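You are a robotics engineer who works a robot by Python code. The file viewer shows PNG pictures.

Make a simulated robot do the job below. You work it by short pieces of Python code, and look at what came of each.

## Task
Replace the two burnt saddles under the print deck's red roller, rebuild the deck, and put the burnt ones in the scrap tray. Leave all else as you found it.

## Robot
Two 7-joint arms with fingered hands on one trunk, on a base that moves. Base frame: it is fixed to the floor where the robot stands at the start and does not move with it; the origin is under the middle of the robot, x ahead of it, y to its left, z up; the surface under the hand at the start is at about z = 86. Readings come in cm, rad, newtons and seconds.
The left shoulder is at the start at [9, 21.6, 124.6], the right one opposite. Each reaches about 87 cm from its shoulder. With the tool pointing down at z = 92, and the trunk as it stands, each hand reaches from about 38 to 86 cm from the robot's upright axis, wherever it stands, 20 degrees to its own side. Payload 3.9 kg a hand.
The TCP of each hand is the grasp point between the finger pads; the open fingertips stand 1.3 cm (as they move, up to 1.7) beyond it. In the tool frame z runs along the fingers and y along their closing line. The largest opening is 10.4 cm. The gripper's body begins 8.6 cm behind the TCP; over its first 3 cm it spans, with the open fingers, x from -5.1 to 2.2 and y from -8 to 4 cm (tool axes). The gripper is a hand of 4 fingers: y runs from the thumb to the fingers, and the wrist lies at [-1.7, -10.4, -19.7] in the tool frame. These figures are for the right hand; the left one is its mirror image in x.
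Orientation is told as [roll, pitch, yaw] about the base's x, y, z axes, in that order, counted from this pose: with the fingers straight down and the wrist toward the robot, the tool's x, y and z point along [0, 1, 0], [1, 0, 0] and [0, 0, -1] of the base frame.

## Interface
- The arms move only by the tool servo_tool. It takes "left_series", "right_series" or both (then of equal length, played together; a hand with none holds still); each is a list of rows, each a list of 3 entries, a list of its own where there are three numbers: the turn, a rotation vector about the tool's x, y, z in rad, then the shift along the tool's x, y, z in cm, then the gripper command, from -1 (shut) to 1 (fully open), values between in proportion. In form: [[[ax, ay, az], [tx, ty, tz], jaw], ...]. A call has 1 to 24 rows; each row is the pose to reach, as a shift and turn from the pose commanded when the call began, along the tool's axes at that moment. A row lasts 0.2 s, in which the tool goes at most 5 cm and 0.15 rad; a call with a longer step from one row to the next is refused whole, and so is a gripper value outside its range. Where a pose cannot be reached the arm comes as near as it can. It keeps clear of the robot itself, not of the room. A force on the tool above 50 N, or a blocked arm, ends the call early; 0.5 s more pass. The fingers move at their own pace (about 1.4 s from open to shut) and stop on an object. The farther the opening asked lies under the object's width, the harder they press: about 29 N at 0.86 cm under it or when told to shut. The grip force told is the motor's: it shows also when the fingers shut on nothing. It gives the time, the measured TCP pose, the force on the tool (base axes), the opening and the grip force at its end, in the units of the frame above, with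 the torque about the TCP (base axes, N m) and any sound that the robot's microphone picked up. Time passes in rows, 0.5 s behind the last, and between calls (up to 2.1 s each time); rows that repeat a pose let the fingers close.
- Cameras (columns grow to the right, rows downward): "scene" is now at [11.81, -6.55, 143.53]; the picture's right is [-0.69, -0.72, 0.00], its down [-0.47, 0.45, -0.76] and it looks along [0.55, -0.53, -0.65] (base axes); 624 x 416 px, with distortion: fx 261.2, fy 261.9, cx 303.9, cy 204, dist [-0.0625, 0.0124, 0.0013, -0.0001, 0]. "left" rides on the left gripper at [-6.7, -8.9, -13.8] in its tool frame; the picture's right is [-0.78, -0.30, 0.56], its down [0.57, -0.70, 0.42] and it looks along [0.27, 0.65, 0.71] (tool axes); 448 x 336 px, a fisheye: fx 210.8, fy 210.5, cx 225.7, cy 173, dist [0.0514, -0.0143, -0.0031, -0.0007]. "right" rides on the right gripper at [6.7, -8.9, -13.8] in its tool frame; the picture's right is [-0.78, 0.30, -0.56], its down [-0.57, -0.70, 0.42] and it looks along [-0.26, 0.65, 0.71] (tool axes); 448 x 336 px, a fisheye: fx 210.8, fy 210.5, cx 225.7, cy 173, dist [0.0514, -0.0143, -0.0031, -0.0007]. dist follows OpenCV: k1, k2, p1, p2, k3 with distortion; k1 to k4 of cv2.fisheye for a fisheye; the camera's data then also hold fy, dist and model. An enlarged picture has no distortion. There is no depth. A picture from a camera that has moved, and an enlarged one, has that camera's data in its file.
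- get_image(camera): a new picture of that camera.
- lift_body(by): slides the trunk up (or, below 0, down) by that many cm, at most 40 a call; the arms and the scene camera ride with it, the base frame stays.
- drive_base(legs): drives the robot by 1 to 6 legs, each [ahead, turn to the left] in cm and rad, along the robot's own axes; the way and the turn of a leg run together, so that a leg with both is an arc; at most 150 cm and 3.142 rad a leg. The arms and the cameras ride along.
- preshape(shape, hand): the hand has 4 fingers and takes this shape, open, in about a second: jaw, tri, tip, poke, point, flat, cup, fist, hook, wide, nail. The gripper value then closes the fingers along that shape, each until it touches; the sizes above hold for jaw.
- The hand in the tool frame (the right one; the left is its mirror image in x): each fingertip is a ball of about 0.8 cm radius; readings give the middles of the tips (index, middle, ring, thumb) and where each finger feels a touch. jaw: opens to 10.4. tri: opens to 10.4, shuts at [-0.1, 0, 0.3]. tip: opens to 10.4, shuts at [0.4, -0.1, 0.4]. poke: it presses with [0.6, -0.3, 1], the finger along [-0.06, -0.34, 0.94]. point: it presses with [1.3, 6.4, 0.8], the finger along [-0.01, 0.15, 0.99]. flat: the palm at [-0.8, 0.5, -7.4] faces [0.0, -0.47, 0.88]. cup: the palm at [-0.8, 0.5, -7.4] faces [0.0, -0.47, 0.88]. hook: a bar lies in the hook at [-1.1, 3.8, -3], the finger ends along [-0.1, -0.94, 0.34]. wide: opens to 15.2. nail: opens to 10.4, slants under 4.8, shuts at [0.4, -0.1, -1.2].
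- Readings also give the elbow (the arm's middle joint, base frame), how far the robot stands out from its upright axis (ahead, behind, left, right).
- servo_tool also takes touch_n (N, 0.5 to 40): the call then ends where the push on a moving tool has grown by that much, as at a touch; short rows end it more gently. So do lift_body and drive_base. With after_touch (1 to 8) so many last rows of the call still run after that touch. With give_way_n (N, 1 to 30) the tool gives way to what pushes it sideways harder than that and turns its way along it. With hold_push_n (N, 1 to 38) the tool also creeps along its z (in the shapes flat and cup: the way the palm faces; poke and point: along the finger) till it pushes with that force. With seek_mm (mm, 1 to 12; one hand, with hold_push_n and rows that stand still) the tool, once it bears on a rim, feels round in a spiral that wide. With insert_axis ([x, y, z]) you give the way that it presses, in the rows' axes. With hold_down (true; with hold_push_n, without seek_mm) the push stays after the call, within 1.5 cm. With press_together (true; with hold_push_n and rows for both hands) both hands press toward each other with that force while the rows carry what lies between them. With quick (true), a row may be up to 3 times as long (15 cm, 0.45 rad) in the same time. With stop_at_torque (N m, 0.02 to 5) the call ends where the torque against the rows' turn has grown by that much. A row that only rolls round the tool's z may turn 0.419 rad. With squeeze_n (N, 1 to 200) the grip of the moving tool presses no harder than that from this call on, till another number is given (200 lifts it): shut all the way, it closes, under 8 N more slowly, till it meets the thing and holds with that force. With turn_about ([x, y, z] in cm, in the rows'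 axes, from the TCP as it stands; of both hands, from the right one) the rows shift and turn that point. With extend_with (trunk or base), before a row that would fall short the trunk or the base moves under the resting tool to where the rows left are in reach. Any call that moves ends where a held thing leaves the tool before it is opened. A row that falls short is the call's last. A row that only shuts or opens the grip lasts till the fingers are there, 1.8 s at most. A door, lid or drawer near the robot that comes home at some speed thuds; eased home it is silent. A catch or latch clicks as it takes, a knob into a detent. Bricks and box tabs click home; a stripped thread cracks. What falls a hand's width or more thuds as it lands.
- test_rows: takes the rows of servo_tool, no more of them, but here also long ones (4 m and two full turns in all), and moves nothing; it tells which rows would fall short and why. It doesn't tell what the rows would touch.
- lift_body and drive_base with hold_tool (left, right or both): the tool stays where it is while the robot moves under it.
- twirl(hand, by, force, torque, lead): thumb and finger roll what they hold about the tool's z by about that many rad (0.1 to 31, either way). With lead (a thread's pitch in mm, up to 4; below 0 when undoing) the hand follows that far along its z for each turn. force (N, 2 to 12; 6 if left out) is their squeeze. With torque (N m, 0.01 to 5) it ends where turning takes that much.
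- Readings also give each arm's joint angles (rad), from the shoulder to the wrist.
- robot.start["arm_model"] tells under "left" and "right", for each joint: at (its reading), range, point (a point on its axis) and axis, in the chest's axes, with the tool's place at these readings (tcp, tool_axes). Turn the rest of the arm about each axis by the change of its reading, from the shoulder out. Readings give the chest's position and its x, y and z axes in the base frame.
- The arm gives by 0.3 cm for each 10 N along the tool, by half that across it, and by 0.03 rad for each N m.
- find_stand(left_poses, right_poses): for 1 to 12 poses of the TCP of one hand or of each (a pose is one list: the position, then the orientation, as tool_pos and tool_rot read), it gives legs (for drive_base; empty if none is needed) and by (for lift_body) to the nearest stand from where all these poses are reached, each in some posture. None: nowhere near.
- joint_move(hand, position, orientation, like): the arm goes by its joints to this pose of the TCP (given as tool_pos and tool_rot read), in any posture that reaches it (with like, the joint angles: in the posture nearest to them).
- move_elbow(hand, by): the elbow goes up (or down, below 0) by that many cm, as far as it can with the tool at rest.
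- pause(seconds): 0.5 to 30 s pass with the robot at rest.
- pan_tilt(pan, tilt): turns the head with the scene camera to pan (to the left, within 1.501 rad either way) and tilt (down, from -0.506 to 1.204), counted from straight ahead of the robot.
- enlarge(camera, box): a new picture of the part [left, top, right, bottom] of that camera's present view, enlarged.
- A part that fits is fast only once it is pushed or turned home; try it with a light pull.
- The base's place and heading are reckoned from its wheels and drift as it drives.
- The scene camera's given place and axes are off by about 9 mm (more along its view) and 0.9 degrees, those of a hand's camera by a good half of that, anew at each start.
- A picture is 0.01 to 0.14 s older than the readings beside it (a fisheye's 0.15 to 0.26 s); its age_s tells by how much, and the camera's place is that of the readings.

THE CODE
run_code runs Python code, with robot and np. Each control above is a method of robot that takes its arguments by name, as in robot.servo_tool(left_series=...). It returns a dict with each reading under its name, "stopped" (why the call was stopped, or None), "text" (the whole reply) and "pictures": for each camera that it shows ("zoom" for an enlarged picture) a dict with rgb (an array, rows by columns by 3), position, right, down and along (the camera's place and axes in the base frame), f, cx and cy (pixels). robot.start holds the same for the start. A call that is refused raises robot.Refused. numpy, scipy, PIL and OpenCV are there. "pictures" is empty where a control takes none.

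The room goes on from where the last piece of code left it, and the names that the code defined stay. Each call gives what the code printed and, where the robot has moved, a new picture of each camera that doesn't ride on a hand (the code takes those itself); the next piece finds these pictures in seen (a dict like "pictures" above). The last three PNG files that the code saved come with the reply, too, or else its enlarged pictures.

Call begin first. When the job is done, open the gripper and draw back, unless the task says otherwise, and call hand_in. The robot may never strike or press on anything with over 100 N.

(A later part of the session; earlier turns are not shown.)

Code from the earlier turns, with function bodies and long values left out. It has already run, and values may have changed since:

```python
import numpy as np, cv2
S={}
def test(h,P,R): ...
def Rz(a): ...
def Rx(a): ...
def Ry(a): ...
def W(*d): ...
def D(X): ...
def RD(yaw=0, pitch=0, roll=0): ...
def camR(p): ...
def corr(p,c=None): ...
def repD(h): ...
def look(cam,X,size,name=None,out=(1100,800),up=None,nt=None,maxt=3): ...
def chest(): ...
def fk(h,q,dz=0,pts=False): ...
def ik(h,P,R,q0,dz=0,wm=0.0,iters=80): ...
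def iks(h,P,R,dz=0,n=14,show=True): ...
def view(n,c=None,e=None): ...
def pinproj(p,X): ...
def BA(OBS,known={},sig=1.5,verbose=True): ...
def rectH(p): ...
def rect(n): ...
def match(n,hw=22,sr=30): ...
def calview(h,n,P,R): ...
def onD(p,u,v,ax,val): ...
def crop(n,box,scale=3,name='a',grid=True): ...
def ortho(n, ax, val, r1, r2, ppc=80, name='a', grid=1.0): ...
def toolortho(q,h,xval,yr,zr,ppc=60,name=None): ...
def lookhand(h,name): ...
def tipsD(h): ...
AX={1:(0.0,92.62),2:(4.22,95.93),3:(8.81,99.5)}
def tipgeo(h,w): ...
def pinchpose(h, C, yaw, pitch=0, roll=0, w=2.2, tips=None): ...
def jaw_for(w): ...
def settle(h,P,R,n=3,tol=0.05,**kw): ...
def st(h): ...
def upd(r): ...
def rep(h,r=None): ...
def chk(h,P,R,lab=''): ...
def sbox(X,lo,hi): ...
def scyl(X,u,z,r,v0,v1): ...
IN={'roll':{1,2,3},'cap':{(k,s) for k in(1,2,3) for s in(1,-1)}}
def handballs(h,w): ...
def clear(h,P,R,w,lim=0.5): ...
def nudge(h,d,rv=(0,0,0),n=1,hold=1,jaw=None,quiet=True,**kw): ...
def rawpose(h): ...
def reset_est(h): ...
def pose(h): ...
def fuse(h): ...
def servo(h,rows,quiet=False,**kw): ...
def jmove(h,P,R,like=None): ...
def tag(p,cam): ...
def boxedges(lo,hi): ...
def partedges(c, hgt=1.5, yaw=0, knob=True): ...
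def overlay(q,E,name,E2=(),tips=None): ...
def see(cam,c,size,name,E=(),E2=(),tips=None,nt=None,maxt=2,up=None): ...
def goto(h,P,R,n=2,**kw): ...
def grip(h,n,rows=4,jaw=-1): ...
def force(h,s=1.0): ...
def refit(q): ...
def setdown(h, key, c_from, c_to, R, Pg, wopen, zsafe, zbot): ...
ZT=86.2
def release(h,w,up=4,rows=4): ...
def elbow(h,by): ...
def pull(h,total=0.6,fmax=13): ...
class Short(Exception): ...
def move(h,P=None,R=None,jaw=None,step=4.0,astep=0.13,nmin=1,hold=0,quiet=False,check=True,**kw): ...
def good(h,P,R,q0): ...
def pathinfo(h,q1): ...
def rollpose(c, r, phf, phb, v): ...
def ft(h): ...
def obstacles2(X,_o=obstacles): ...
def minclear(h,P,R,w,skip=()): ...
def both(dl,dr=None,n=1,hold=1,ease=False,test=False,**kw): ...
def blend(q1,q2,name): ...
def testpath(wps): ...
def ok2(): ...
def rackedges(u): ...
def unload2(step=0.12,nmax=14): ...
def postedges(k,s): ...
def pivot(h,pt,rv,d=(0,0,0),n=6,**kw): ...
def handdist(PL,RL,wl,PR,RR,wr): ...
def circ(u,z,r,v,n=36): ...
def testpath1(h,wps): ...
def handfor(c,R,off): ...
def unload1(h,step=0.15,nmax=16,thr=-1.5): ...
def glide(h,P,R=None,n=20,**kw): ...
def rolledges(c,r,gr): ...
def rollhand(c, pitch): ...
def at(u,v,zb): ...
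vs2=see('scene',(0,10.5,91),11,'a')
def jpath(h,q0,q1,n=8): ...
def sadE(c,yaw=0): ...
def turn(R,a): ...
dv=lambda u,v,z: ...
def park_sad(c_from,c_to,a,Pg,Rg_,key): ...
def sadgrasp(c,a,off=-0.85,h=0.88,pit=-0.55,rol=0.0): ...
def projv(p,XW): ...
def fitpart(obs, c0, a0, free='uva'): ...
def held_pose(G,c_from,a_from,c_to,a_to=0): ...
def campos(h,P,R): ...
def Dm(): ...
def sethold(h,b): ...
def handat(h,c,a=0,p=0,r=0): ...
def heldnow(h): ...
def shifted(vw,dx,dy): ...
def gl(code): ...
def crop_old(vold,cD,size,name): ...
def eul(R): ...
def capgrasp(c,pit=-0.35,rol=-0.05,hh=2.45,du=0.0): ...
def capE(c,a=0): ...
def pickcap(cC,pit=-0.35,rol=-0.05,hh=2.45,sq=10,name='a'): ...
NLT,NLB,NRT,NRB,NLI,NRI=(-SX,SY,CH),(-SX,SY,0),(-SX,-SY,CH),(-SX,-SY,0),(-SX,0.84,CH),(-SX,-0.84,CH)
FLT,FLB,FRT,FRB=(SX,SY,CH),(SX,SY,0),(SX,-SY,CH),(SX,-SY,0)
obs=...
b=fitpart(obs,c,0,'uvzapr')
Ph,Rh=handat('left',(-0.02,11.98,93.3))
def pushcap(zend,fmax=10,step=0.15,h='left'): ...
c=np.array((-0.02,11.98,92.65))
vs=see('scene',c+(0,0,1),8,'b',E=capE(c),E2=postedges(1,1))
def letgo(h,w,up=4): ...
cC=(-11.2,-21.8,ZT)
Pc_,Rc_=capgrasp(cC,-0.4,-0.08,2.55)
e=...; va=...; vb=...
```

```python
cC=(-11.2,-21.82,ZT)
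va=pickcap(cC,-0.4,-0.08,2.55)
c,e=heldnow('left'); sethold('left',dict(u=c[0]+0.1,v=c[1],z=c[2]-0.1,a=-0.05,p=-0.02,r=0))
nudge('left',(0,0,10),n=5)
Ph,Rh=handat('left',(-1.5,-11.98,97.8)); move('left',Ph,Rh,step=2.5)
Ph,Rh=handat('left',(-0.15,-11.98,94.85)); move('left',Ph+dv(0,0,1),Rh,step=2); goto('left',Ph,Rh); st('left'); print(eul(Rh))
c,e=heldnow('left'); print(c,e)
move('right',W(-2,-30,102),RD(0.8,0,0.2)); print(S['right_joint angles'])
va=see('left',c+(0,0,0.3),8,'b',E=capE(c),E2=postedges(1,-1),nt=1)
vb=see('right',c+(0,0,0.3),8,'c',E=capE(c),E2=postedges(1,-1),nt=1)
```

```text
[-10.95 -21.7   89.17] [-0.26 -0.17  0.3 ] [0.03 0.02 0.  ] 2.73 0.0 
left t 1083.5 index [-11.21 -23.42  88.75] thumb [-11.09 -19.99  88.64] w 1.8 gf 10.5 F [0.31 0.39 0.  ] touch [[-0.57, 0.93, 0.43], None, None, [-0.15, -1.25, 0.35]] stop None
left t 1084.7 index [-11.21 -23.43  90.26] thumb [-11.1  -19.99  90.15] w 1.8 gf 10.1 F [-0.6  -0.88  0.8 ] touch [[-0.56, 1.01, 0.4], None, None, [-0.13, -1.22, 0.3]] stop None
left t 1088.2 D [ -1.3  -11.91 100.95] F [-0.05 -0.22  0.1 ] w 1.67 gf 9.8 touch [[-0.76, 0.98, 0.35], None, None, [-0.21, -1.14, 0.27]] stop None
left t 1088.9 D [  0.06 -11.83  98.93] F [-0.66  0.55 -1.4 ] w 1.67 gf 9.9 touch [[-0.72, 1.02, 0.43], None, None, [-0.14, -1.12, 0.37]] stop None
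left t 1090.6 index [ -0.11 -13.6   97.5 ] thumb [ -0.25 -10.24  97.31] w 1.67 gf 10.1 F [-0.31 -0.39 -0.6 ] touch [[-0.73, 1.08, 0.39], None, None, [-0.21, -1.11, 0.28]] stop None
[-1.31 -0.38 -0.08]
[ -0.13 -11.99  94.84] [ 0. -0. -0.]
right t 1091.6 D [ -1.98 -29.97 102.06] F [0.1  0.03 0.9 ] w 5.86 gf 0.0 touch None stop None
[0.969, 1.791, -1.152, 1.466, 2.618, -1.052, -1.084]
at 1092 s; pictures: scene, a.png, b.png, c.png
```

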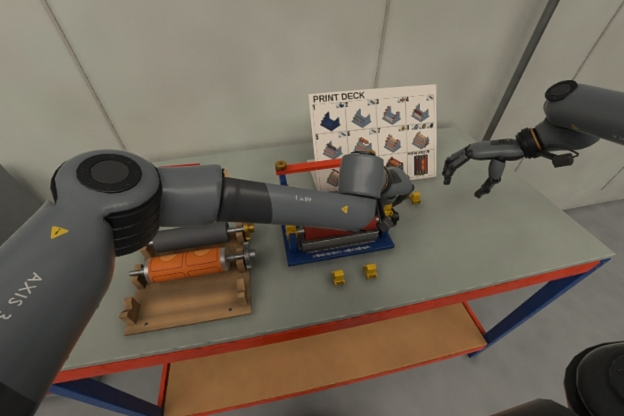

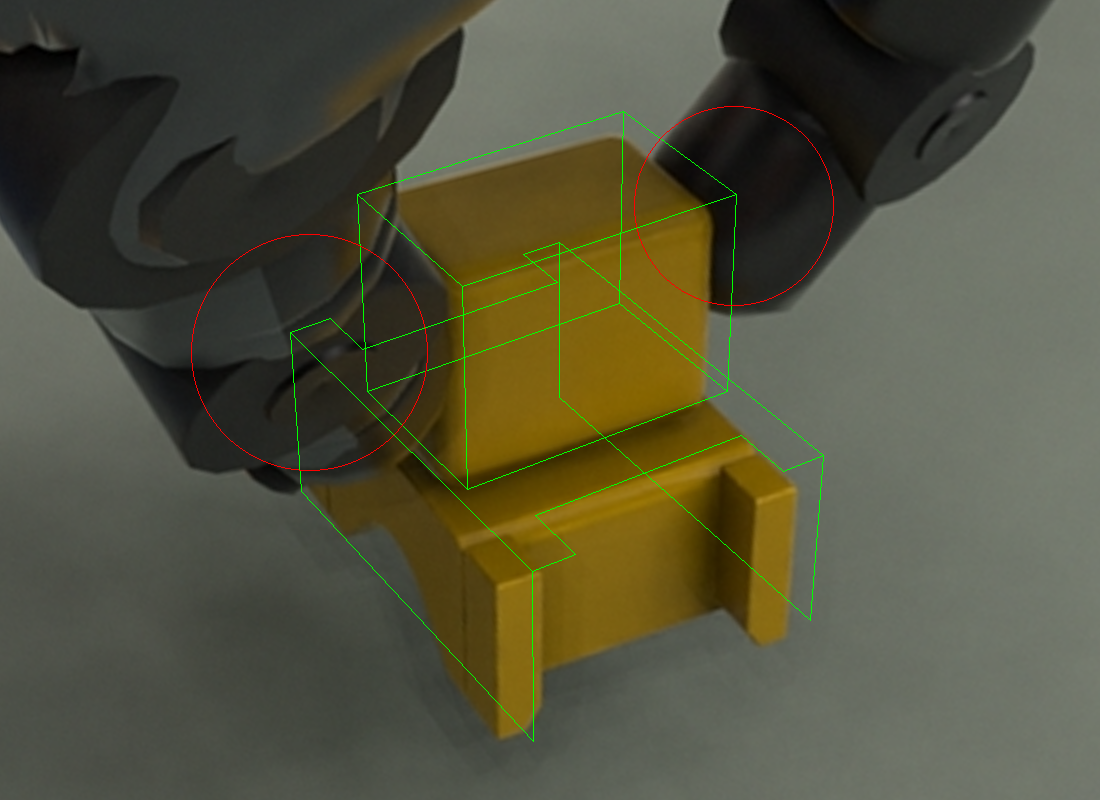

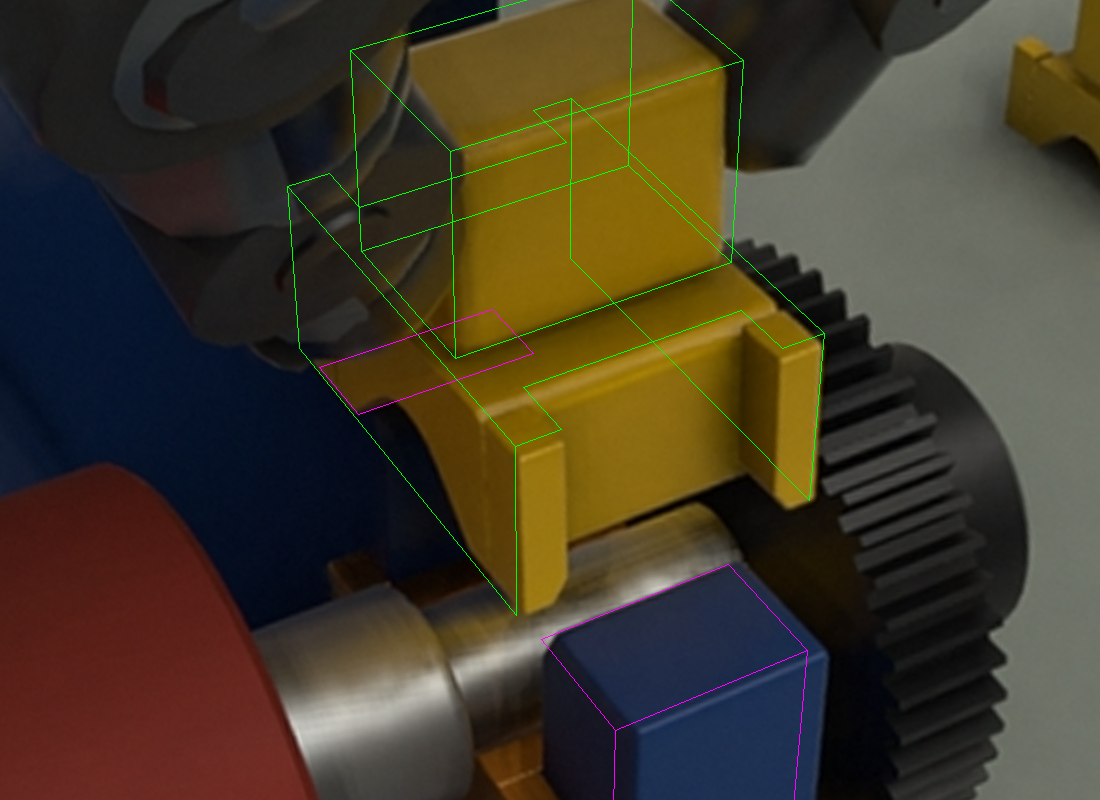

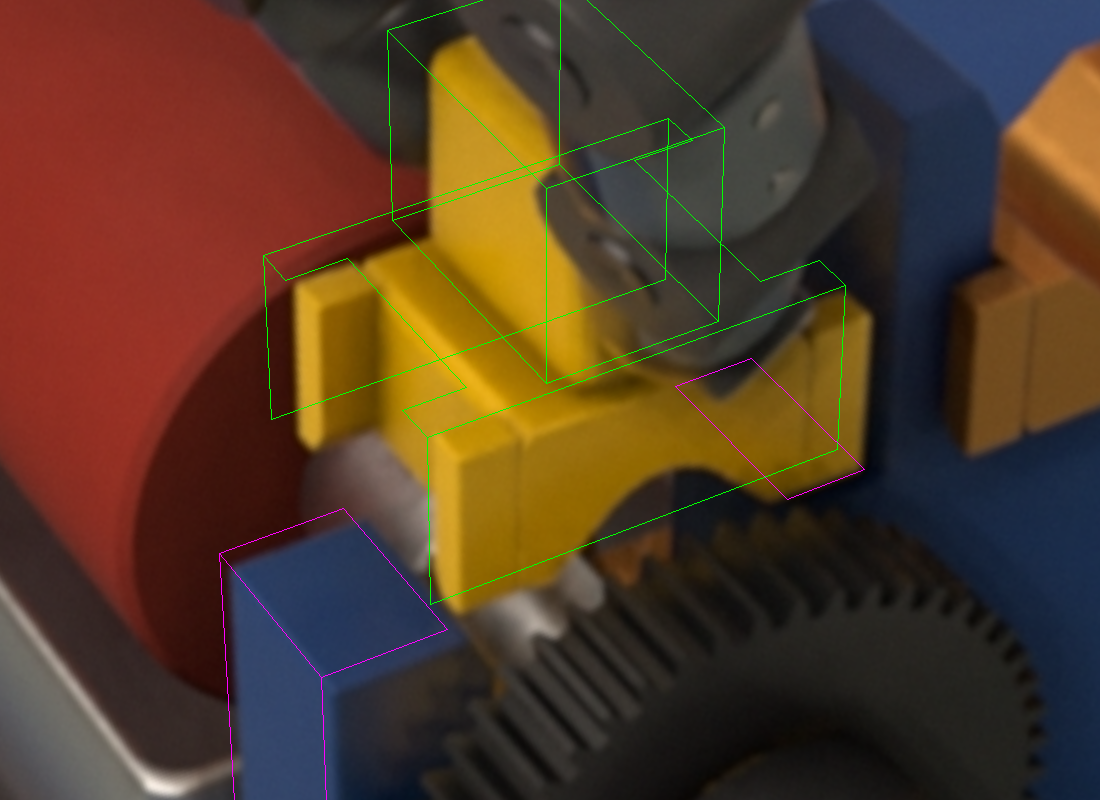

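```python
obs=[(shifted(va,15,-3),m,p) for m,p in ((NLT,(520,456)),(NLB,(521,618)),(NRT,(822,343)),(NRB,(810,501)),(NRI,(782,357)),(NLI,(564,441)))]
obs+=[(shifted(vb,17,12),m,p) for m,p in ((NLT,(296,284)),(NLB,(300,440)),(NRT,(461,462)),(NRB,(461,614)),(FRT,(873,315)),(FRB,(865,467)))]
b=fitpart(obs,c,0,'uvzapr'); sethold('left',b)
Ph,Rh=handat('left',(-0.02,-11.98,94.45)); goto('left',Ph,Rh,n=2)
Ph,Rh=handat('left',(-0.02,-11.98,93.35)); glide('left',Ph,Rh,n=12,touch_n=2.2); print(S['stopped']); c,e=heldnow('left'); print(c,e); st('left')
va=see('left',c+(0,0,1),8,'b',E=capE(c),E2=postedges(1,-1),nt=1)
vb=see('right',c+(0,0,1),8,'c',E=capE(c),E2=postedges(1,-1),nt=1)
```

```text
{'u': -0.015, 'v': -11.964, 'z': 94.688, 'a': 0.002, 'p': 0.004, 'r': -0.003} rms 3.2
[  0.05 -11.9   96.53] [0.23 1.09 0.2 ] [ 0.03 -0.01  0.01] 1.72 10.2 
None
[ -0.03 -11.98  93.33] [-0.  0.  0.]
left t 1095.1 index [ -0.14 -13.62  96.13] thumb [ -0.18 -10.28  96.01] w 1.72 gf 10.2 F [0.23 1.09 0.2 ] touch [[-0.71, 1.05, 0.45], None, None, [-0.02, -1.17, 0.31]] stop None
at 1095 s; pictures: scene, b.png, c.png
```

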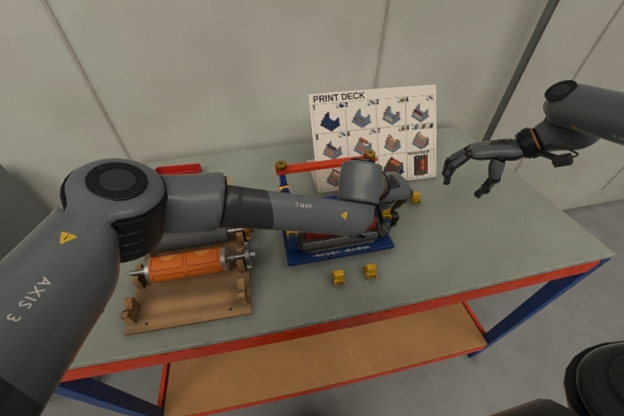

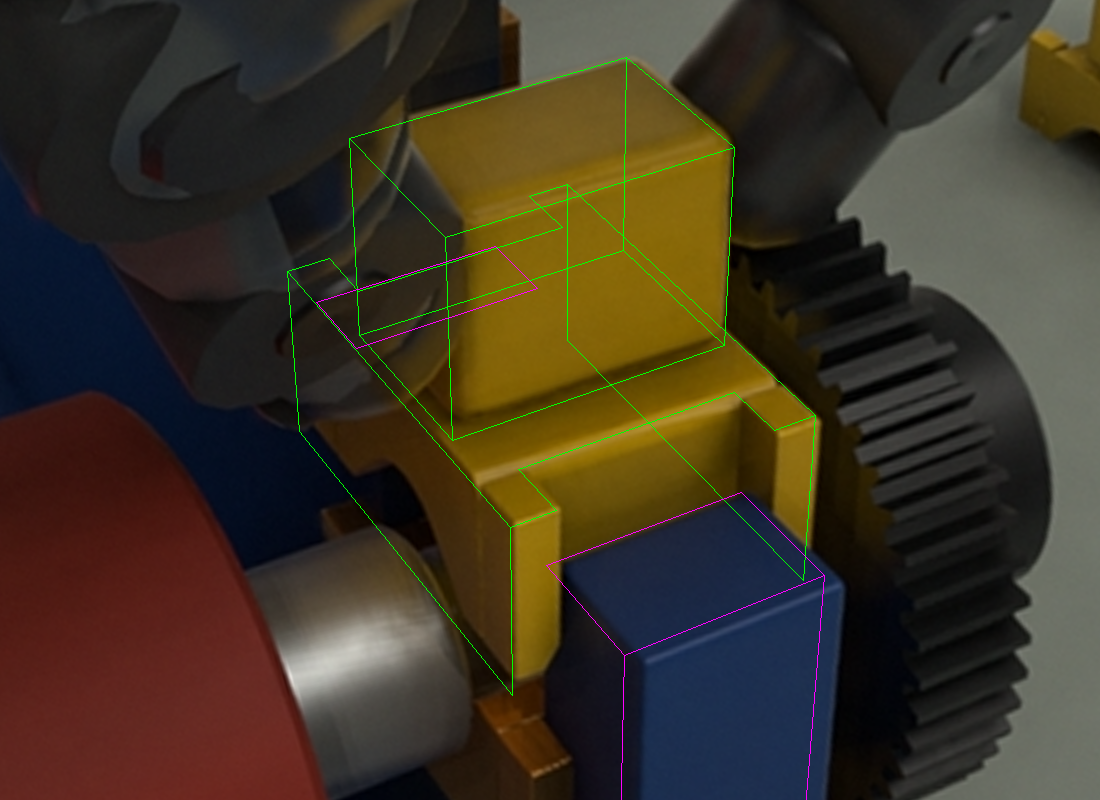

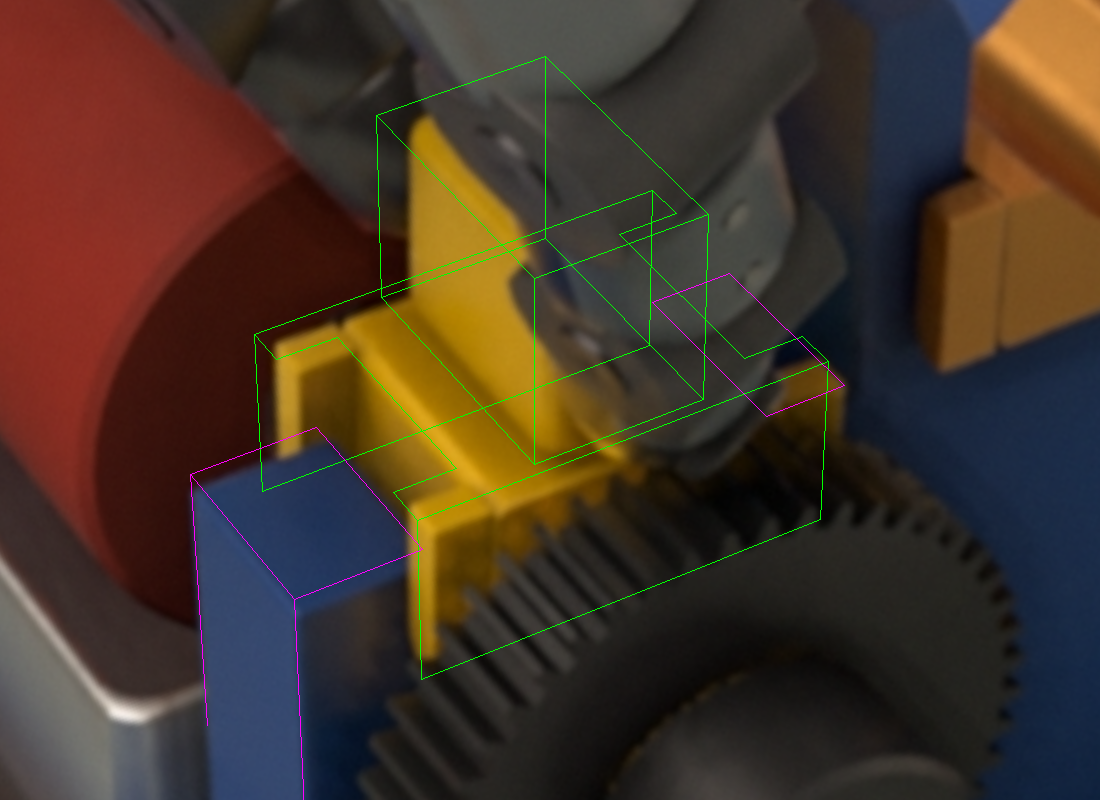

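```python
nudge('left',(0,-0.03,-0.25),n=4,hold=0,touch_n=1.8); st('left')
nudge('left',(0,0,0.05),n=1,hold=0)
letgo('left',2.6,2.5)
c=np.array((-0.02,-11.98,92.65))
va=see('left',c+(0,0,1.5),8,'b',E=capE(c),E2=postedges(1,-1),nt=1)
vb=see('right',c+(0,0,1.5),8,'c',E=capE(c),E2=postedges(1,-1),nt=1)
```

```text
left t 1096.6 D [  0.03 -12.02  96.45] F [ 0.73 -0.02  0.3 ] w 1.71 gf 10.1 touch [[-0.68, 1.12, 0.49], None, None, [-0.21, -1.22, 0.26]] stop stopped in row 4 (left hand): the force on the tool changed by as much as was asked; the commanded pose now lies on the row's line, as far along as the tool got
left t 1096.6 index [ -0.15 -13.74  96.05] thumb [ -0.32 -10.46  95.86] w 1.71 gf 10.1 F [ 0.73 -0.02  0.3 ] touch [[-0.68, 1.12, 0.49], None, None, [-0.21, -1.22, 0.26]] stop stopped in row 4 (left hand): the force on the tool changed by as much as was asked; the commanded pose now lies on the row's line, as far along as the tool got
left t 1098.8 index [ -0.05 -14.15  96.19] thumb [-0.37 -9.92 95.82] w 2.51 gf 0.1 F [-0.08  0.7  -0.4 ] touch None stop None
at 1101 s; pictures: scene, b.png, c.png
```

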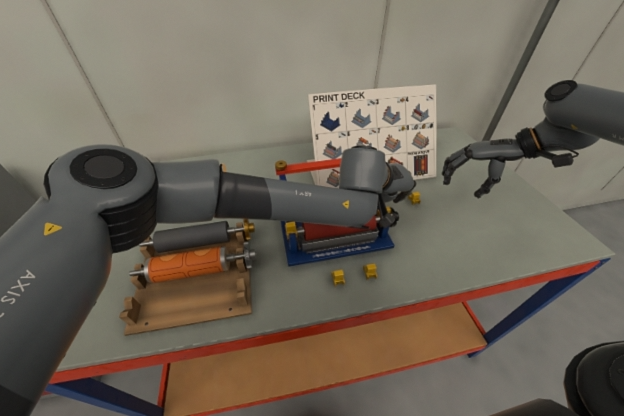

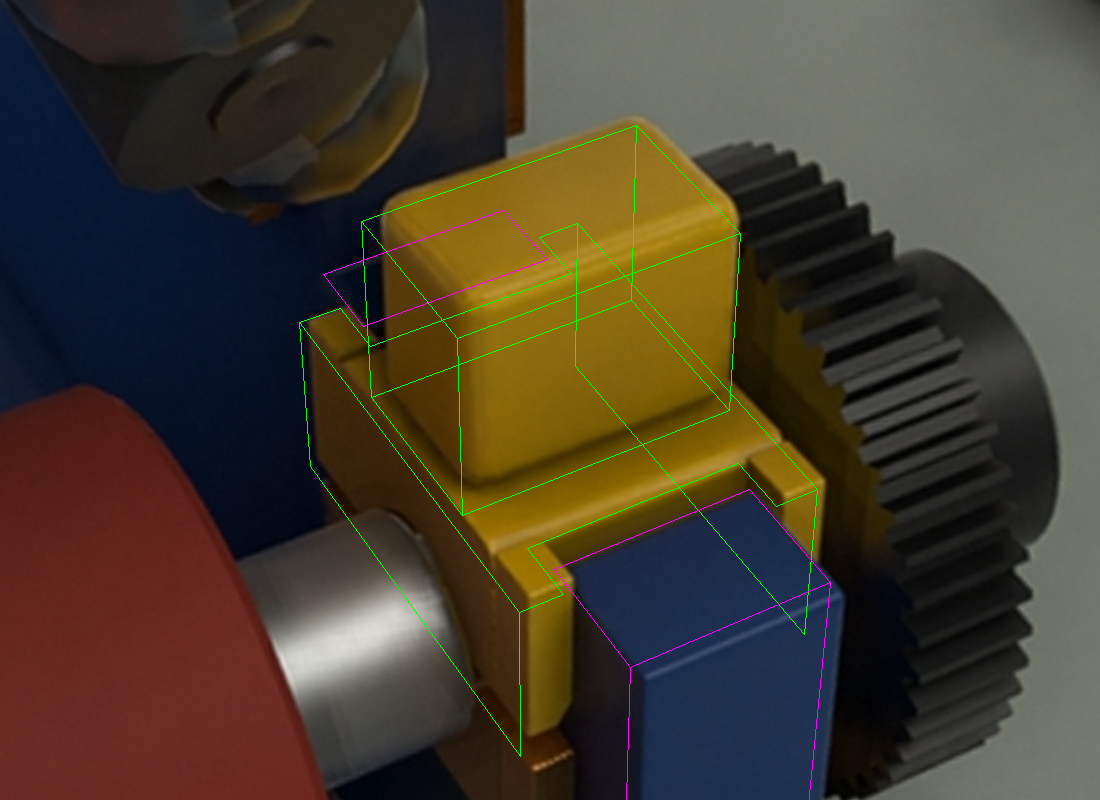

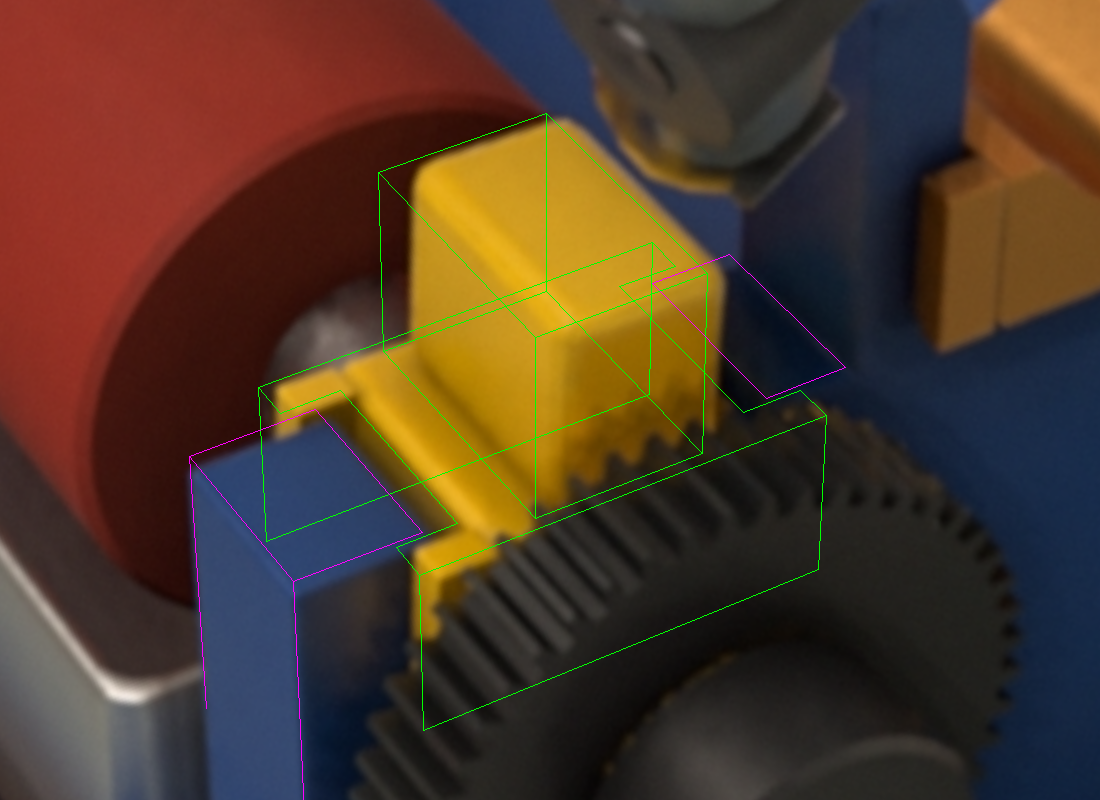

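```python
def presscap(k,s,pit=-0.35,rol=0.0,du=-0.15,dvv=0.0,fmax=9):
    u_,z_=AX[k]
    servo('left',[[[0,0,0],[0,0,0],-1]]*6,quiet=True,squeeze_n=5); st('left')
    Rp=RD(-1.37,pit,rol); 
    tp=np.array(S['left_fingertips']); mid=(tp[0]+tp[3])/2
    Pp=W(u_+du,s*11.98+dvv,z_+3.25+0.95)-Rp@mid
    goto('left',Pp+dv(0,0,0.8),Rp,n=3); st('left')
    nudge('left',(0,0,-0.9),n=9,hold=0,touch_n=1.5); st('left')
    for i in range(8):
        r_=nudge('left',(0,0,-0.12),n=1,hold=2); F,T=ft('left'); print(D(rawpose('left')[0]),F)
        if F[2]>fmax: break
presscap(1,-1,du=-0.2,dvv=-0.05,fmax=7)
va=see('left',c+(0,0,1.5),8,'b',E=capE(c),E2=postedges(1,-1),nt=1)
vb=see('right',c+(0,0,1.5),8,'c',E=capE(c),E2=postedges(1,-1),nt=1)
```

```text
left t 1103.1 index [ -0.29 -12.37  98.41] thumb [  0.03 -11.18  98.6 ] w 0.0 gf 5.0 F [-0.26 -0.59  0.2 ] touch None stop None
left t 1104.9 index [ -0.42 -12.61  97.42] thumb [ -0.02 -11.46  97.72] w 0.0 gf 5.3 F [ 1.17 -0.11  0.2 ] touch None stop None
left t 1106.9 D [ -0.09 -12.14  97.51] F [0.21 0.37 0.7 ] w 0.0 gf 4.6 touch None stop stopped in row 7 (left hand): the force on the tool changed by as much as was asked; the commanded pose now lies on the row's line, as far along as the tool got
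left t 1106.9 index [ -0.45 -12.55  96.9 ] thumb [ -0.06 -11.41  97.21] w 0.0 gf 4.6 F [0.21 0.37 0.7 ] touch None stop stopped in row 7 (left hand): the force on the tool changed by as much as was asked; the commanded pose now lies on the row's line, as far along as the tool got
[ -0.1  -12.18  97.47] [-0.39 -0.1   2.1 ]
[ -0.19 -12.27  97.57] [-0.31 -0.39  2.7 ]
[ -0.2  -12.26  97.56] [-0.76 -1.03  4.8 ]
[ -0.21 -12.28  97.55] [ 0.33 -0.84  6.5 ]
[ -0.21 -12.28  97.54] [ 0.65 -1.69  8.  ]
at 1110 s; pictures: scene, b.png, c.png
```

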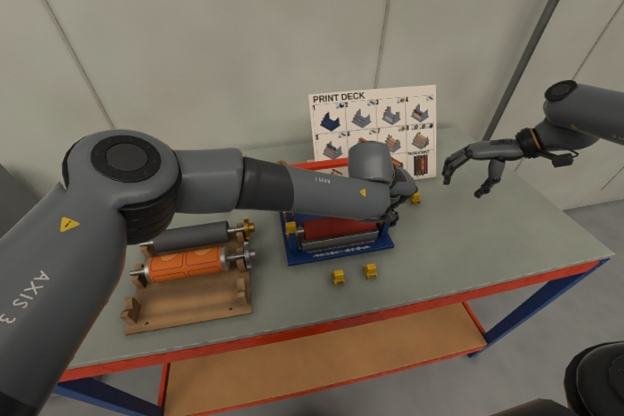

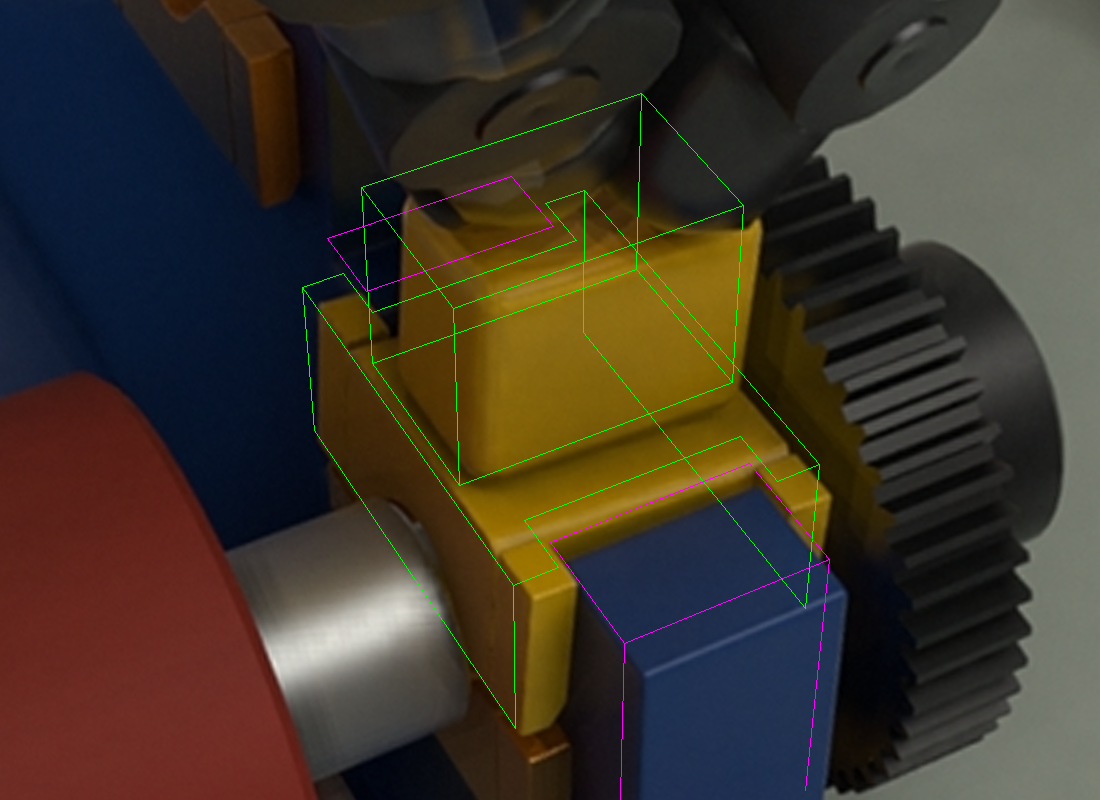

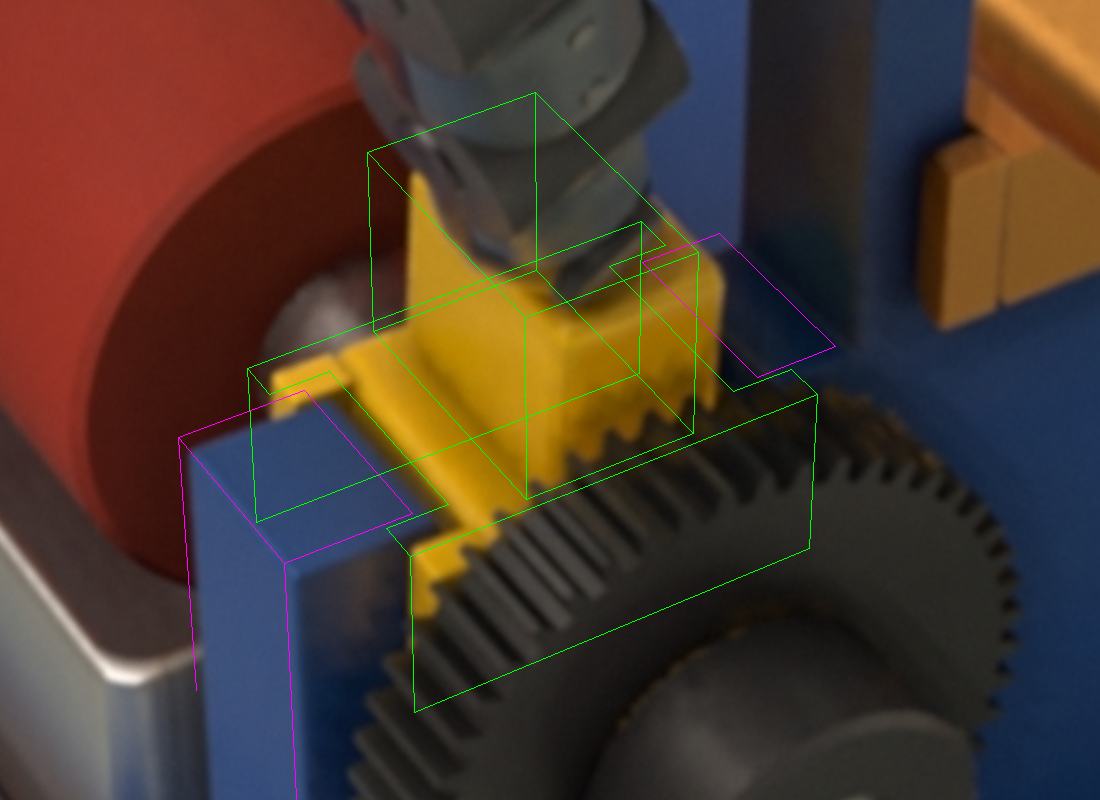

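```python
nudge('left',(0,0,2.5),n=4); upd(robot.pause(seconds=0.5)); reset_est('left')
servo('left',[[[0,0,0],[0,0,0],jaw_for(5.6)]]*6,quiet=True); st('left')
Rp=RD(-1.45,-0.35,0.22); tp=np.array(S['left_fingertips'])
Pp=W(-0.1,-16.0,94.85)-Rp@tp[0]
print(D(Pp), D(Pp+Rp@tp[3])); IN['cap'].add((1,-1)); clear('left',Pp,Rp,5.6,lim=0.9); clear('left',Pp+dv(0,0.6,0),Rp,5.6,lim=0.9)
chk('left',Pp,Rp,'push')
goto('left',Pp+dv(0,0,3.5),Rp,n=4); glide('left',Pp,Rp,n=10,touch_n=2); st('left')
vb0=see('right',c+(0,-2,1.5),10,'c',E=circ(-0.02,92.55,2.55,-14.6)+circ(-0.02,92.55,1.3,-16),tips='left',nt=1)
va=see('left',c+(0,-1,1.5),10,'b',E=capE(c),E2=postedges(1,-1),nt=1)
vs0=see('scene',(0,10.5,91),11,'a')
```

```text
left t 1114.3 index [ -0.35 -15.88  98.95] thumb [-0.82 -8.55 98.91] w 5.55 gf 0.0 F [0.55 0.66 1.1 ] touch None stop None
[  0.32 -12.6   96.22] [-0.04 -8.86 96.58]
  clear [(0.36, 'hub1', 'index'), (0.75, 'roller1', 'thumb')]
  clear [(0.31, 'hub1', 'index'), (0.33, 'gear1', 'index'), (0.75, 'roller1', 'thumb')]
push left [ 1.53 -0.13 -1.32  0.98  1.13 -0.97 -0.13] err 0.00 0.000 margin 0.27
[  0.3  -12.61  96.23] [-0.22  0.05 -0.7 ] [-0.01 -0.02  0.  ] 5.55 0.0 
left t 1118.2 index [ -0.12 -16.01  94.86] thumb [-0.06 -8.87 96.58] w 5.55 gf 0.0 F [-0.22  0.05 -0.7 ] touch None stop None
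at 1118 s; pictures: scene, c.png, b.png, a.png
```

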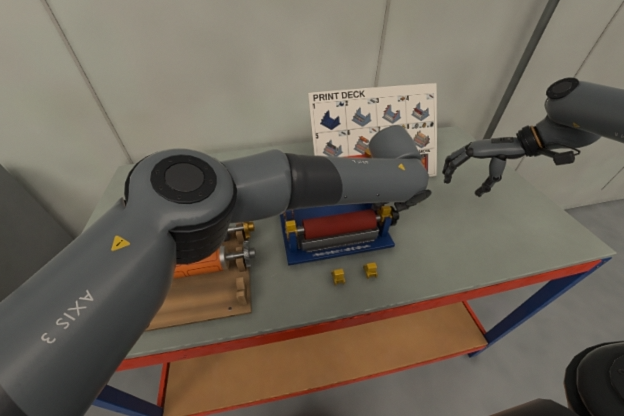

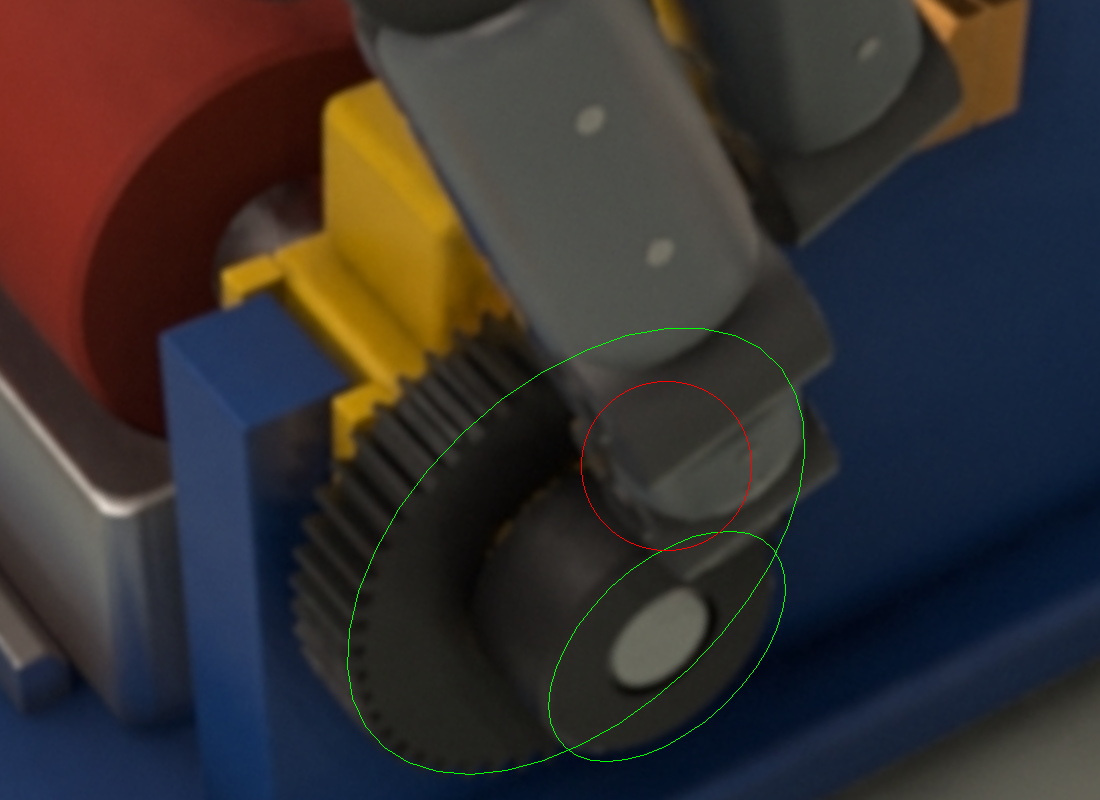

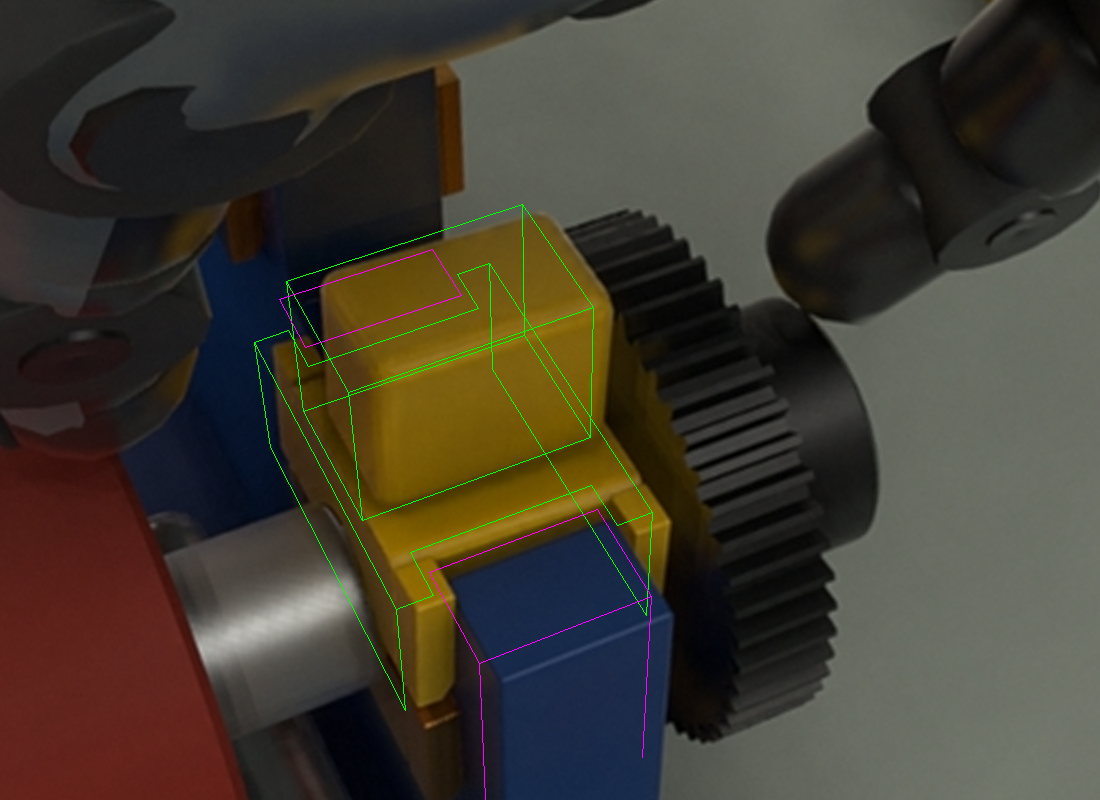

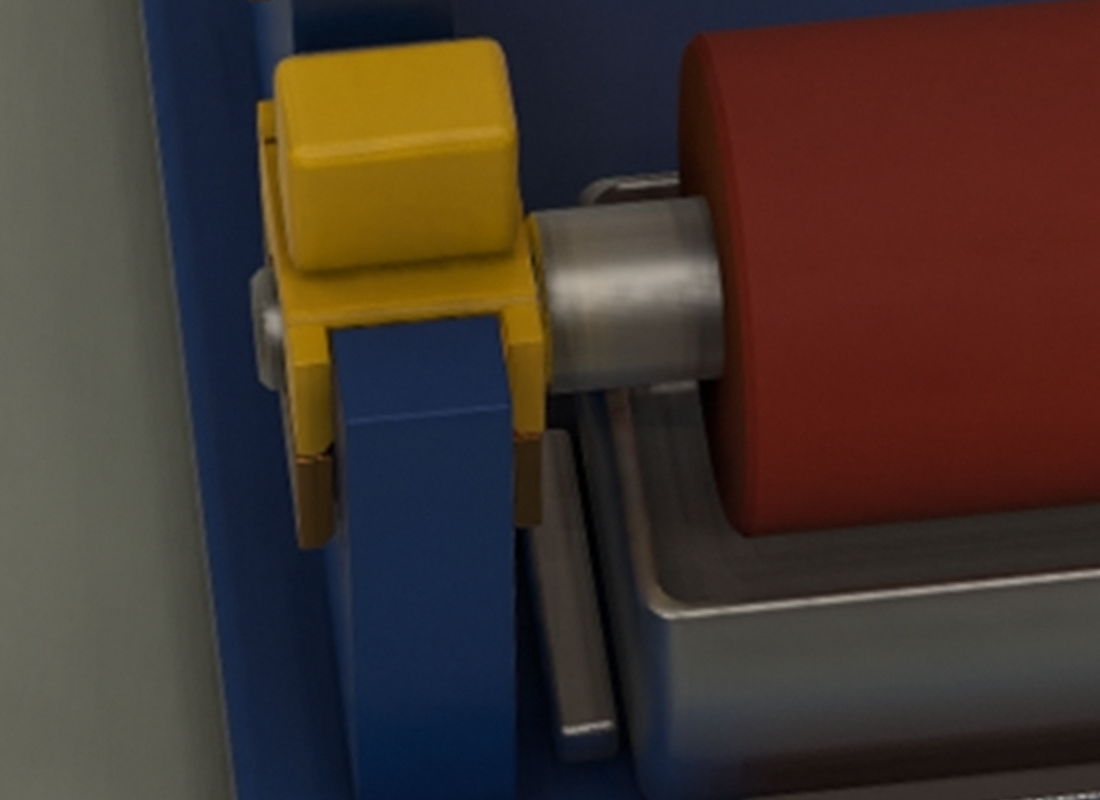

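```python
def rededge(vw):
    im=vw['rgb'].astype(float); red=im[...,0]-im[...,2]
    row=red[70:150,640:760].mean(0); xr=640+np.argmax(row>0)
    # blue post right edge for reference
    g=im[600:700,480:540].mean(0).sum(1); xp=480+np.argmin(np.diff(g))
    return xr,xp
print('orig',rededge(vs2),'now',rededge(vs0))
nudge('left',(0,0.9,-0.05),n=9,hold=0,touch_n=1.5); st('left')
for i in range(9):
    nudge('left',(0,0.1,0),n=1,hold=2); F,T=ft('left')
    vs=see('scene',(0,10.5,91),11,'a'); xr=rededge(vs); print(D(rawpose('left')[0]),F,xr)
    if F[1]<-9 or xr[0]<=rededge(vs2)[0]+2: break
va=see('left',c+(0,-1,1.5),10,'b',E=capE(c),E2=postedges(1,-1),nt=1)
```

```text
orig (np.int64(670), np.int64(516)) now (np.int64(678), np.int64(514))
left t 1120.2 D [  0.33 -12.39  96.1 ] F [ 0.37 -2.18 -0.6 ] w 5.81 gf 0.1 touch [[-1.48, 3.82, 1.25], None, None, None] stop stopped in row 7 (left hand): the force on the tool changed by as much as was asked; the commanded pose now lies on the row's line, as far along as the tool got
left t 1120.2 index [ -0.1  -15.86  94.73] thumb [-0.03 -8.65 96.45] w 5.81 gf 0.1 F [ 0.37 -2.18 -0.6 ] touch [[-1.48, 3.82, 1.25], None, None, None] stop stopped in row 7 (left hand): the force on the tool changed by as much as was asked; the commanded pose now lies on the row's line, as far along as the tool got
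[  0.33 -12.35  96.1 ] [-0.62 -3.16 -0.2 ] (np.int64(676), np.int64(513))
[  0.29 -12.25  96.14] [-0.12 -4.27 -0.7 ] (np.int64(675), np.int64(514))
[  0.27 -12.22  96.14] [ 0.12 -5.55  1.  ] (np.int64(673), np.int64(513))
[  0.36 -12.07  96.04] [ 1.16 -7.14 -0.7 ] (np.int64(671), np.int64(512))
at 1123 s; pictures: scene, a.png, b.png
```

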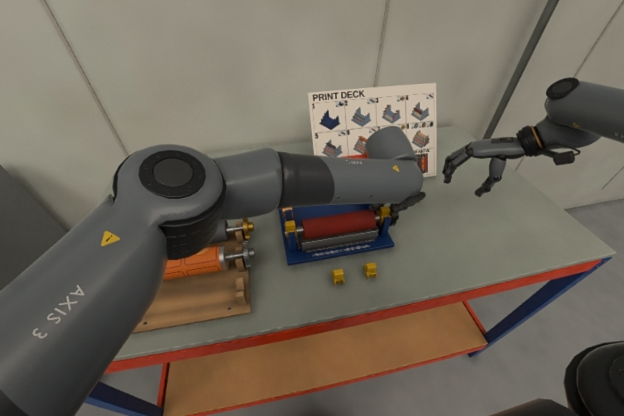

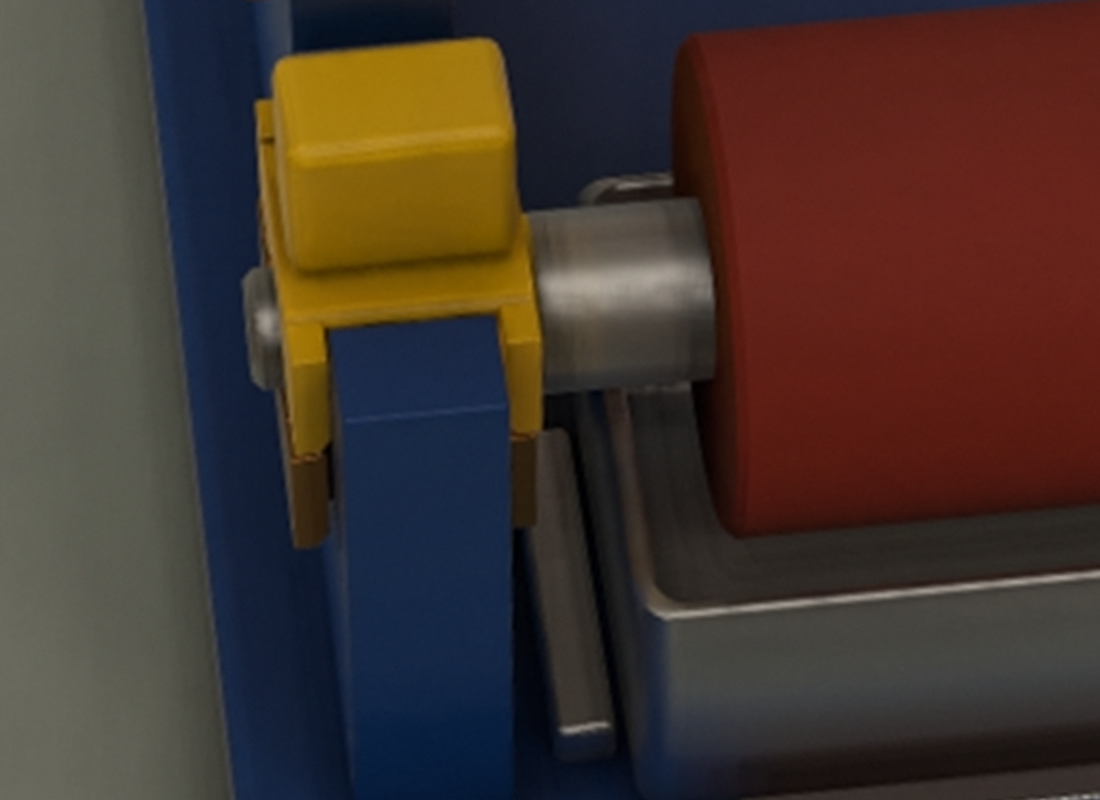

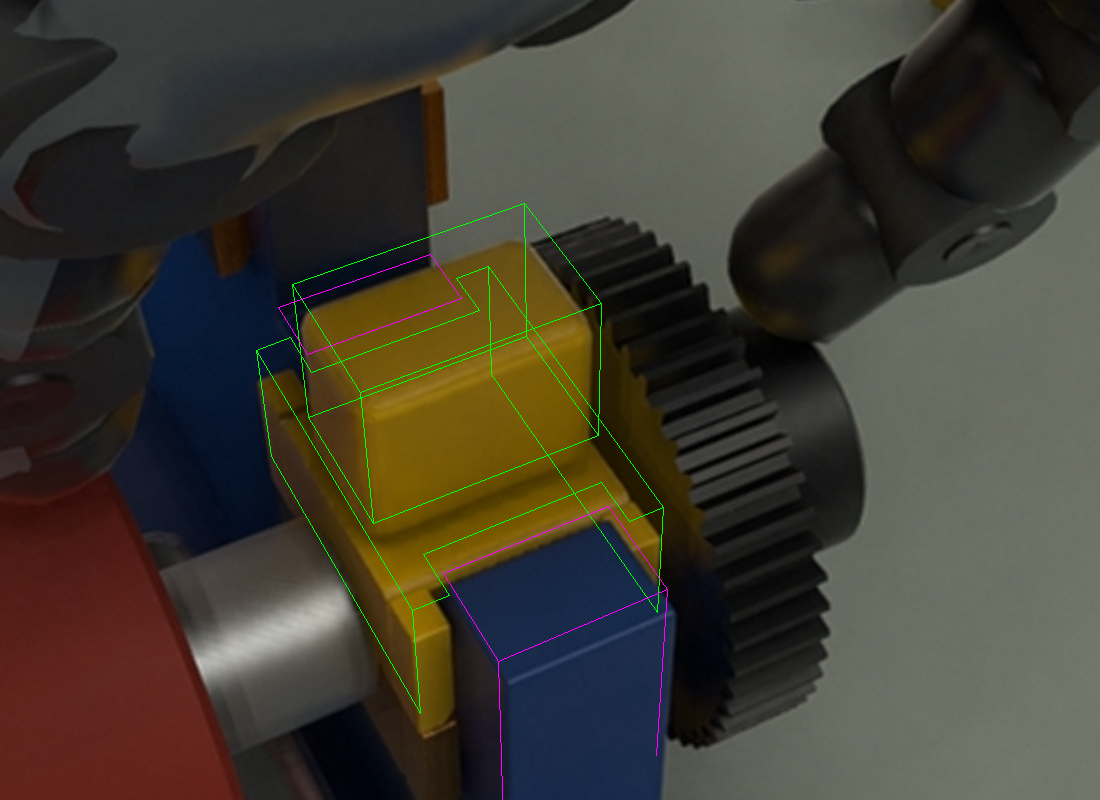

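```python
nudge('left',(0,-0.9,0.3),n=3); upd(robot.pause(seconds=0.5)); reset_est('left')
nudge('left',(0,0,4),n=4)
P_,R_=pose('left'); goto('left',W(0,-12,99.8),RD(-1.37,-0.35,0),n=3)
presscap(1,-1,du=-0.1,dvv=0.1,fmax=7)
va=see('left',c+(0,0,1.5),8,'b',E=capE(c),E2=postedges(1,-1),nt=1)
vs=see('scene',(0,10.5,91),11,'a'); print(rededge(vs))
```

```text
left t 1132.6 index [ -0.4  -12.5   99.23] thumb [  0.07 -11.47  99.64] w 0.0 gf 5.2 F [-0.61 -0.06  0.8 ] touch None stop None
left t 1133.4 index [ -0.34 -12.38  97.33] thumb [  0.13 -11.34  97.74] w 0.0 gf 4.8 F [-0.82 -0.01  0.8 ] touch None stop None
   !! heard: snap
left t 1135.6 D [  0.23 -11.93  97.41] F [ 0.71 -0.33  2.3 ] w 0.0 gf 4.9 touch None stop stopped in row 8 (left hand): the force on the tool changed by as much as was asked; the commanded pose now lies on the row's line, as far along as the tool got
left t 1135.6 index [ -0.18 -12.43  96.81] thumb [  0.29 -11.4   97.22] w 0.0 gf 4.9 F [ 0.71 -0.33  2.3 ] touch None stop stopped in row 8 (left hand): the force on the tool changed by as much as was asked; the commanded pose now lies on the row's line, as far along as the tool got
[  0.22 -11.92  97.41] [ 0.76 -0.52  2.9 ]
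[  0.22 -11.91  97.41] [ 1.06 -1.27  4.5 ]
[  0.22 -11.91  97.41] [-0.75 -1.85  7.  ]
[  0.21 -11.94  97.39] [ 2.69 -1.98  9.5 ]
(np.int64(669), np.int64(514))
at 1138 s; pictures: scene, b.png, a.png
```

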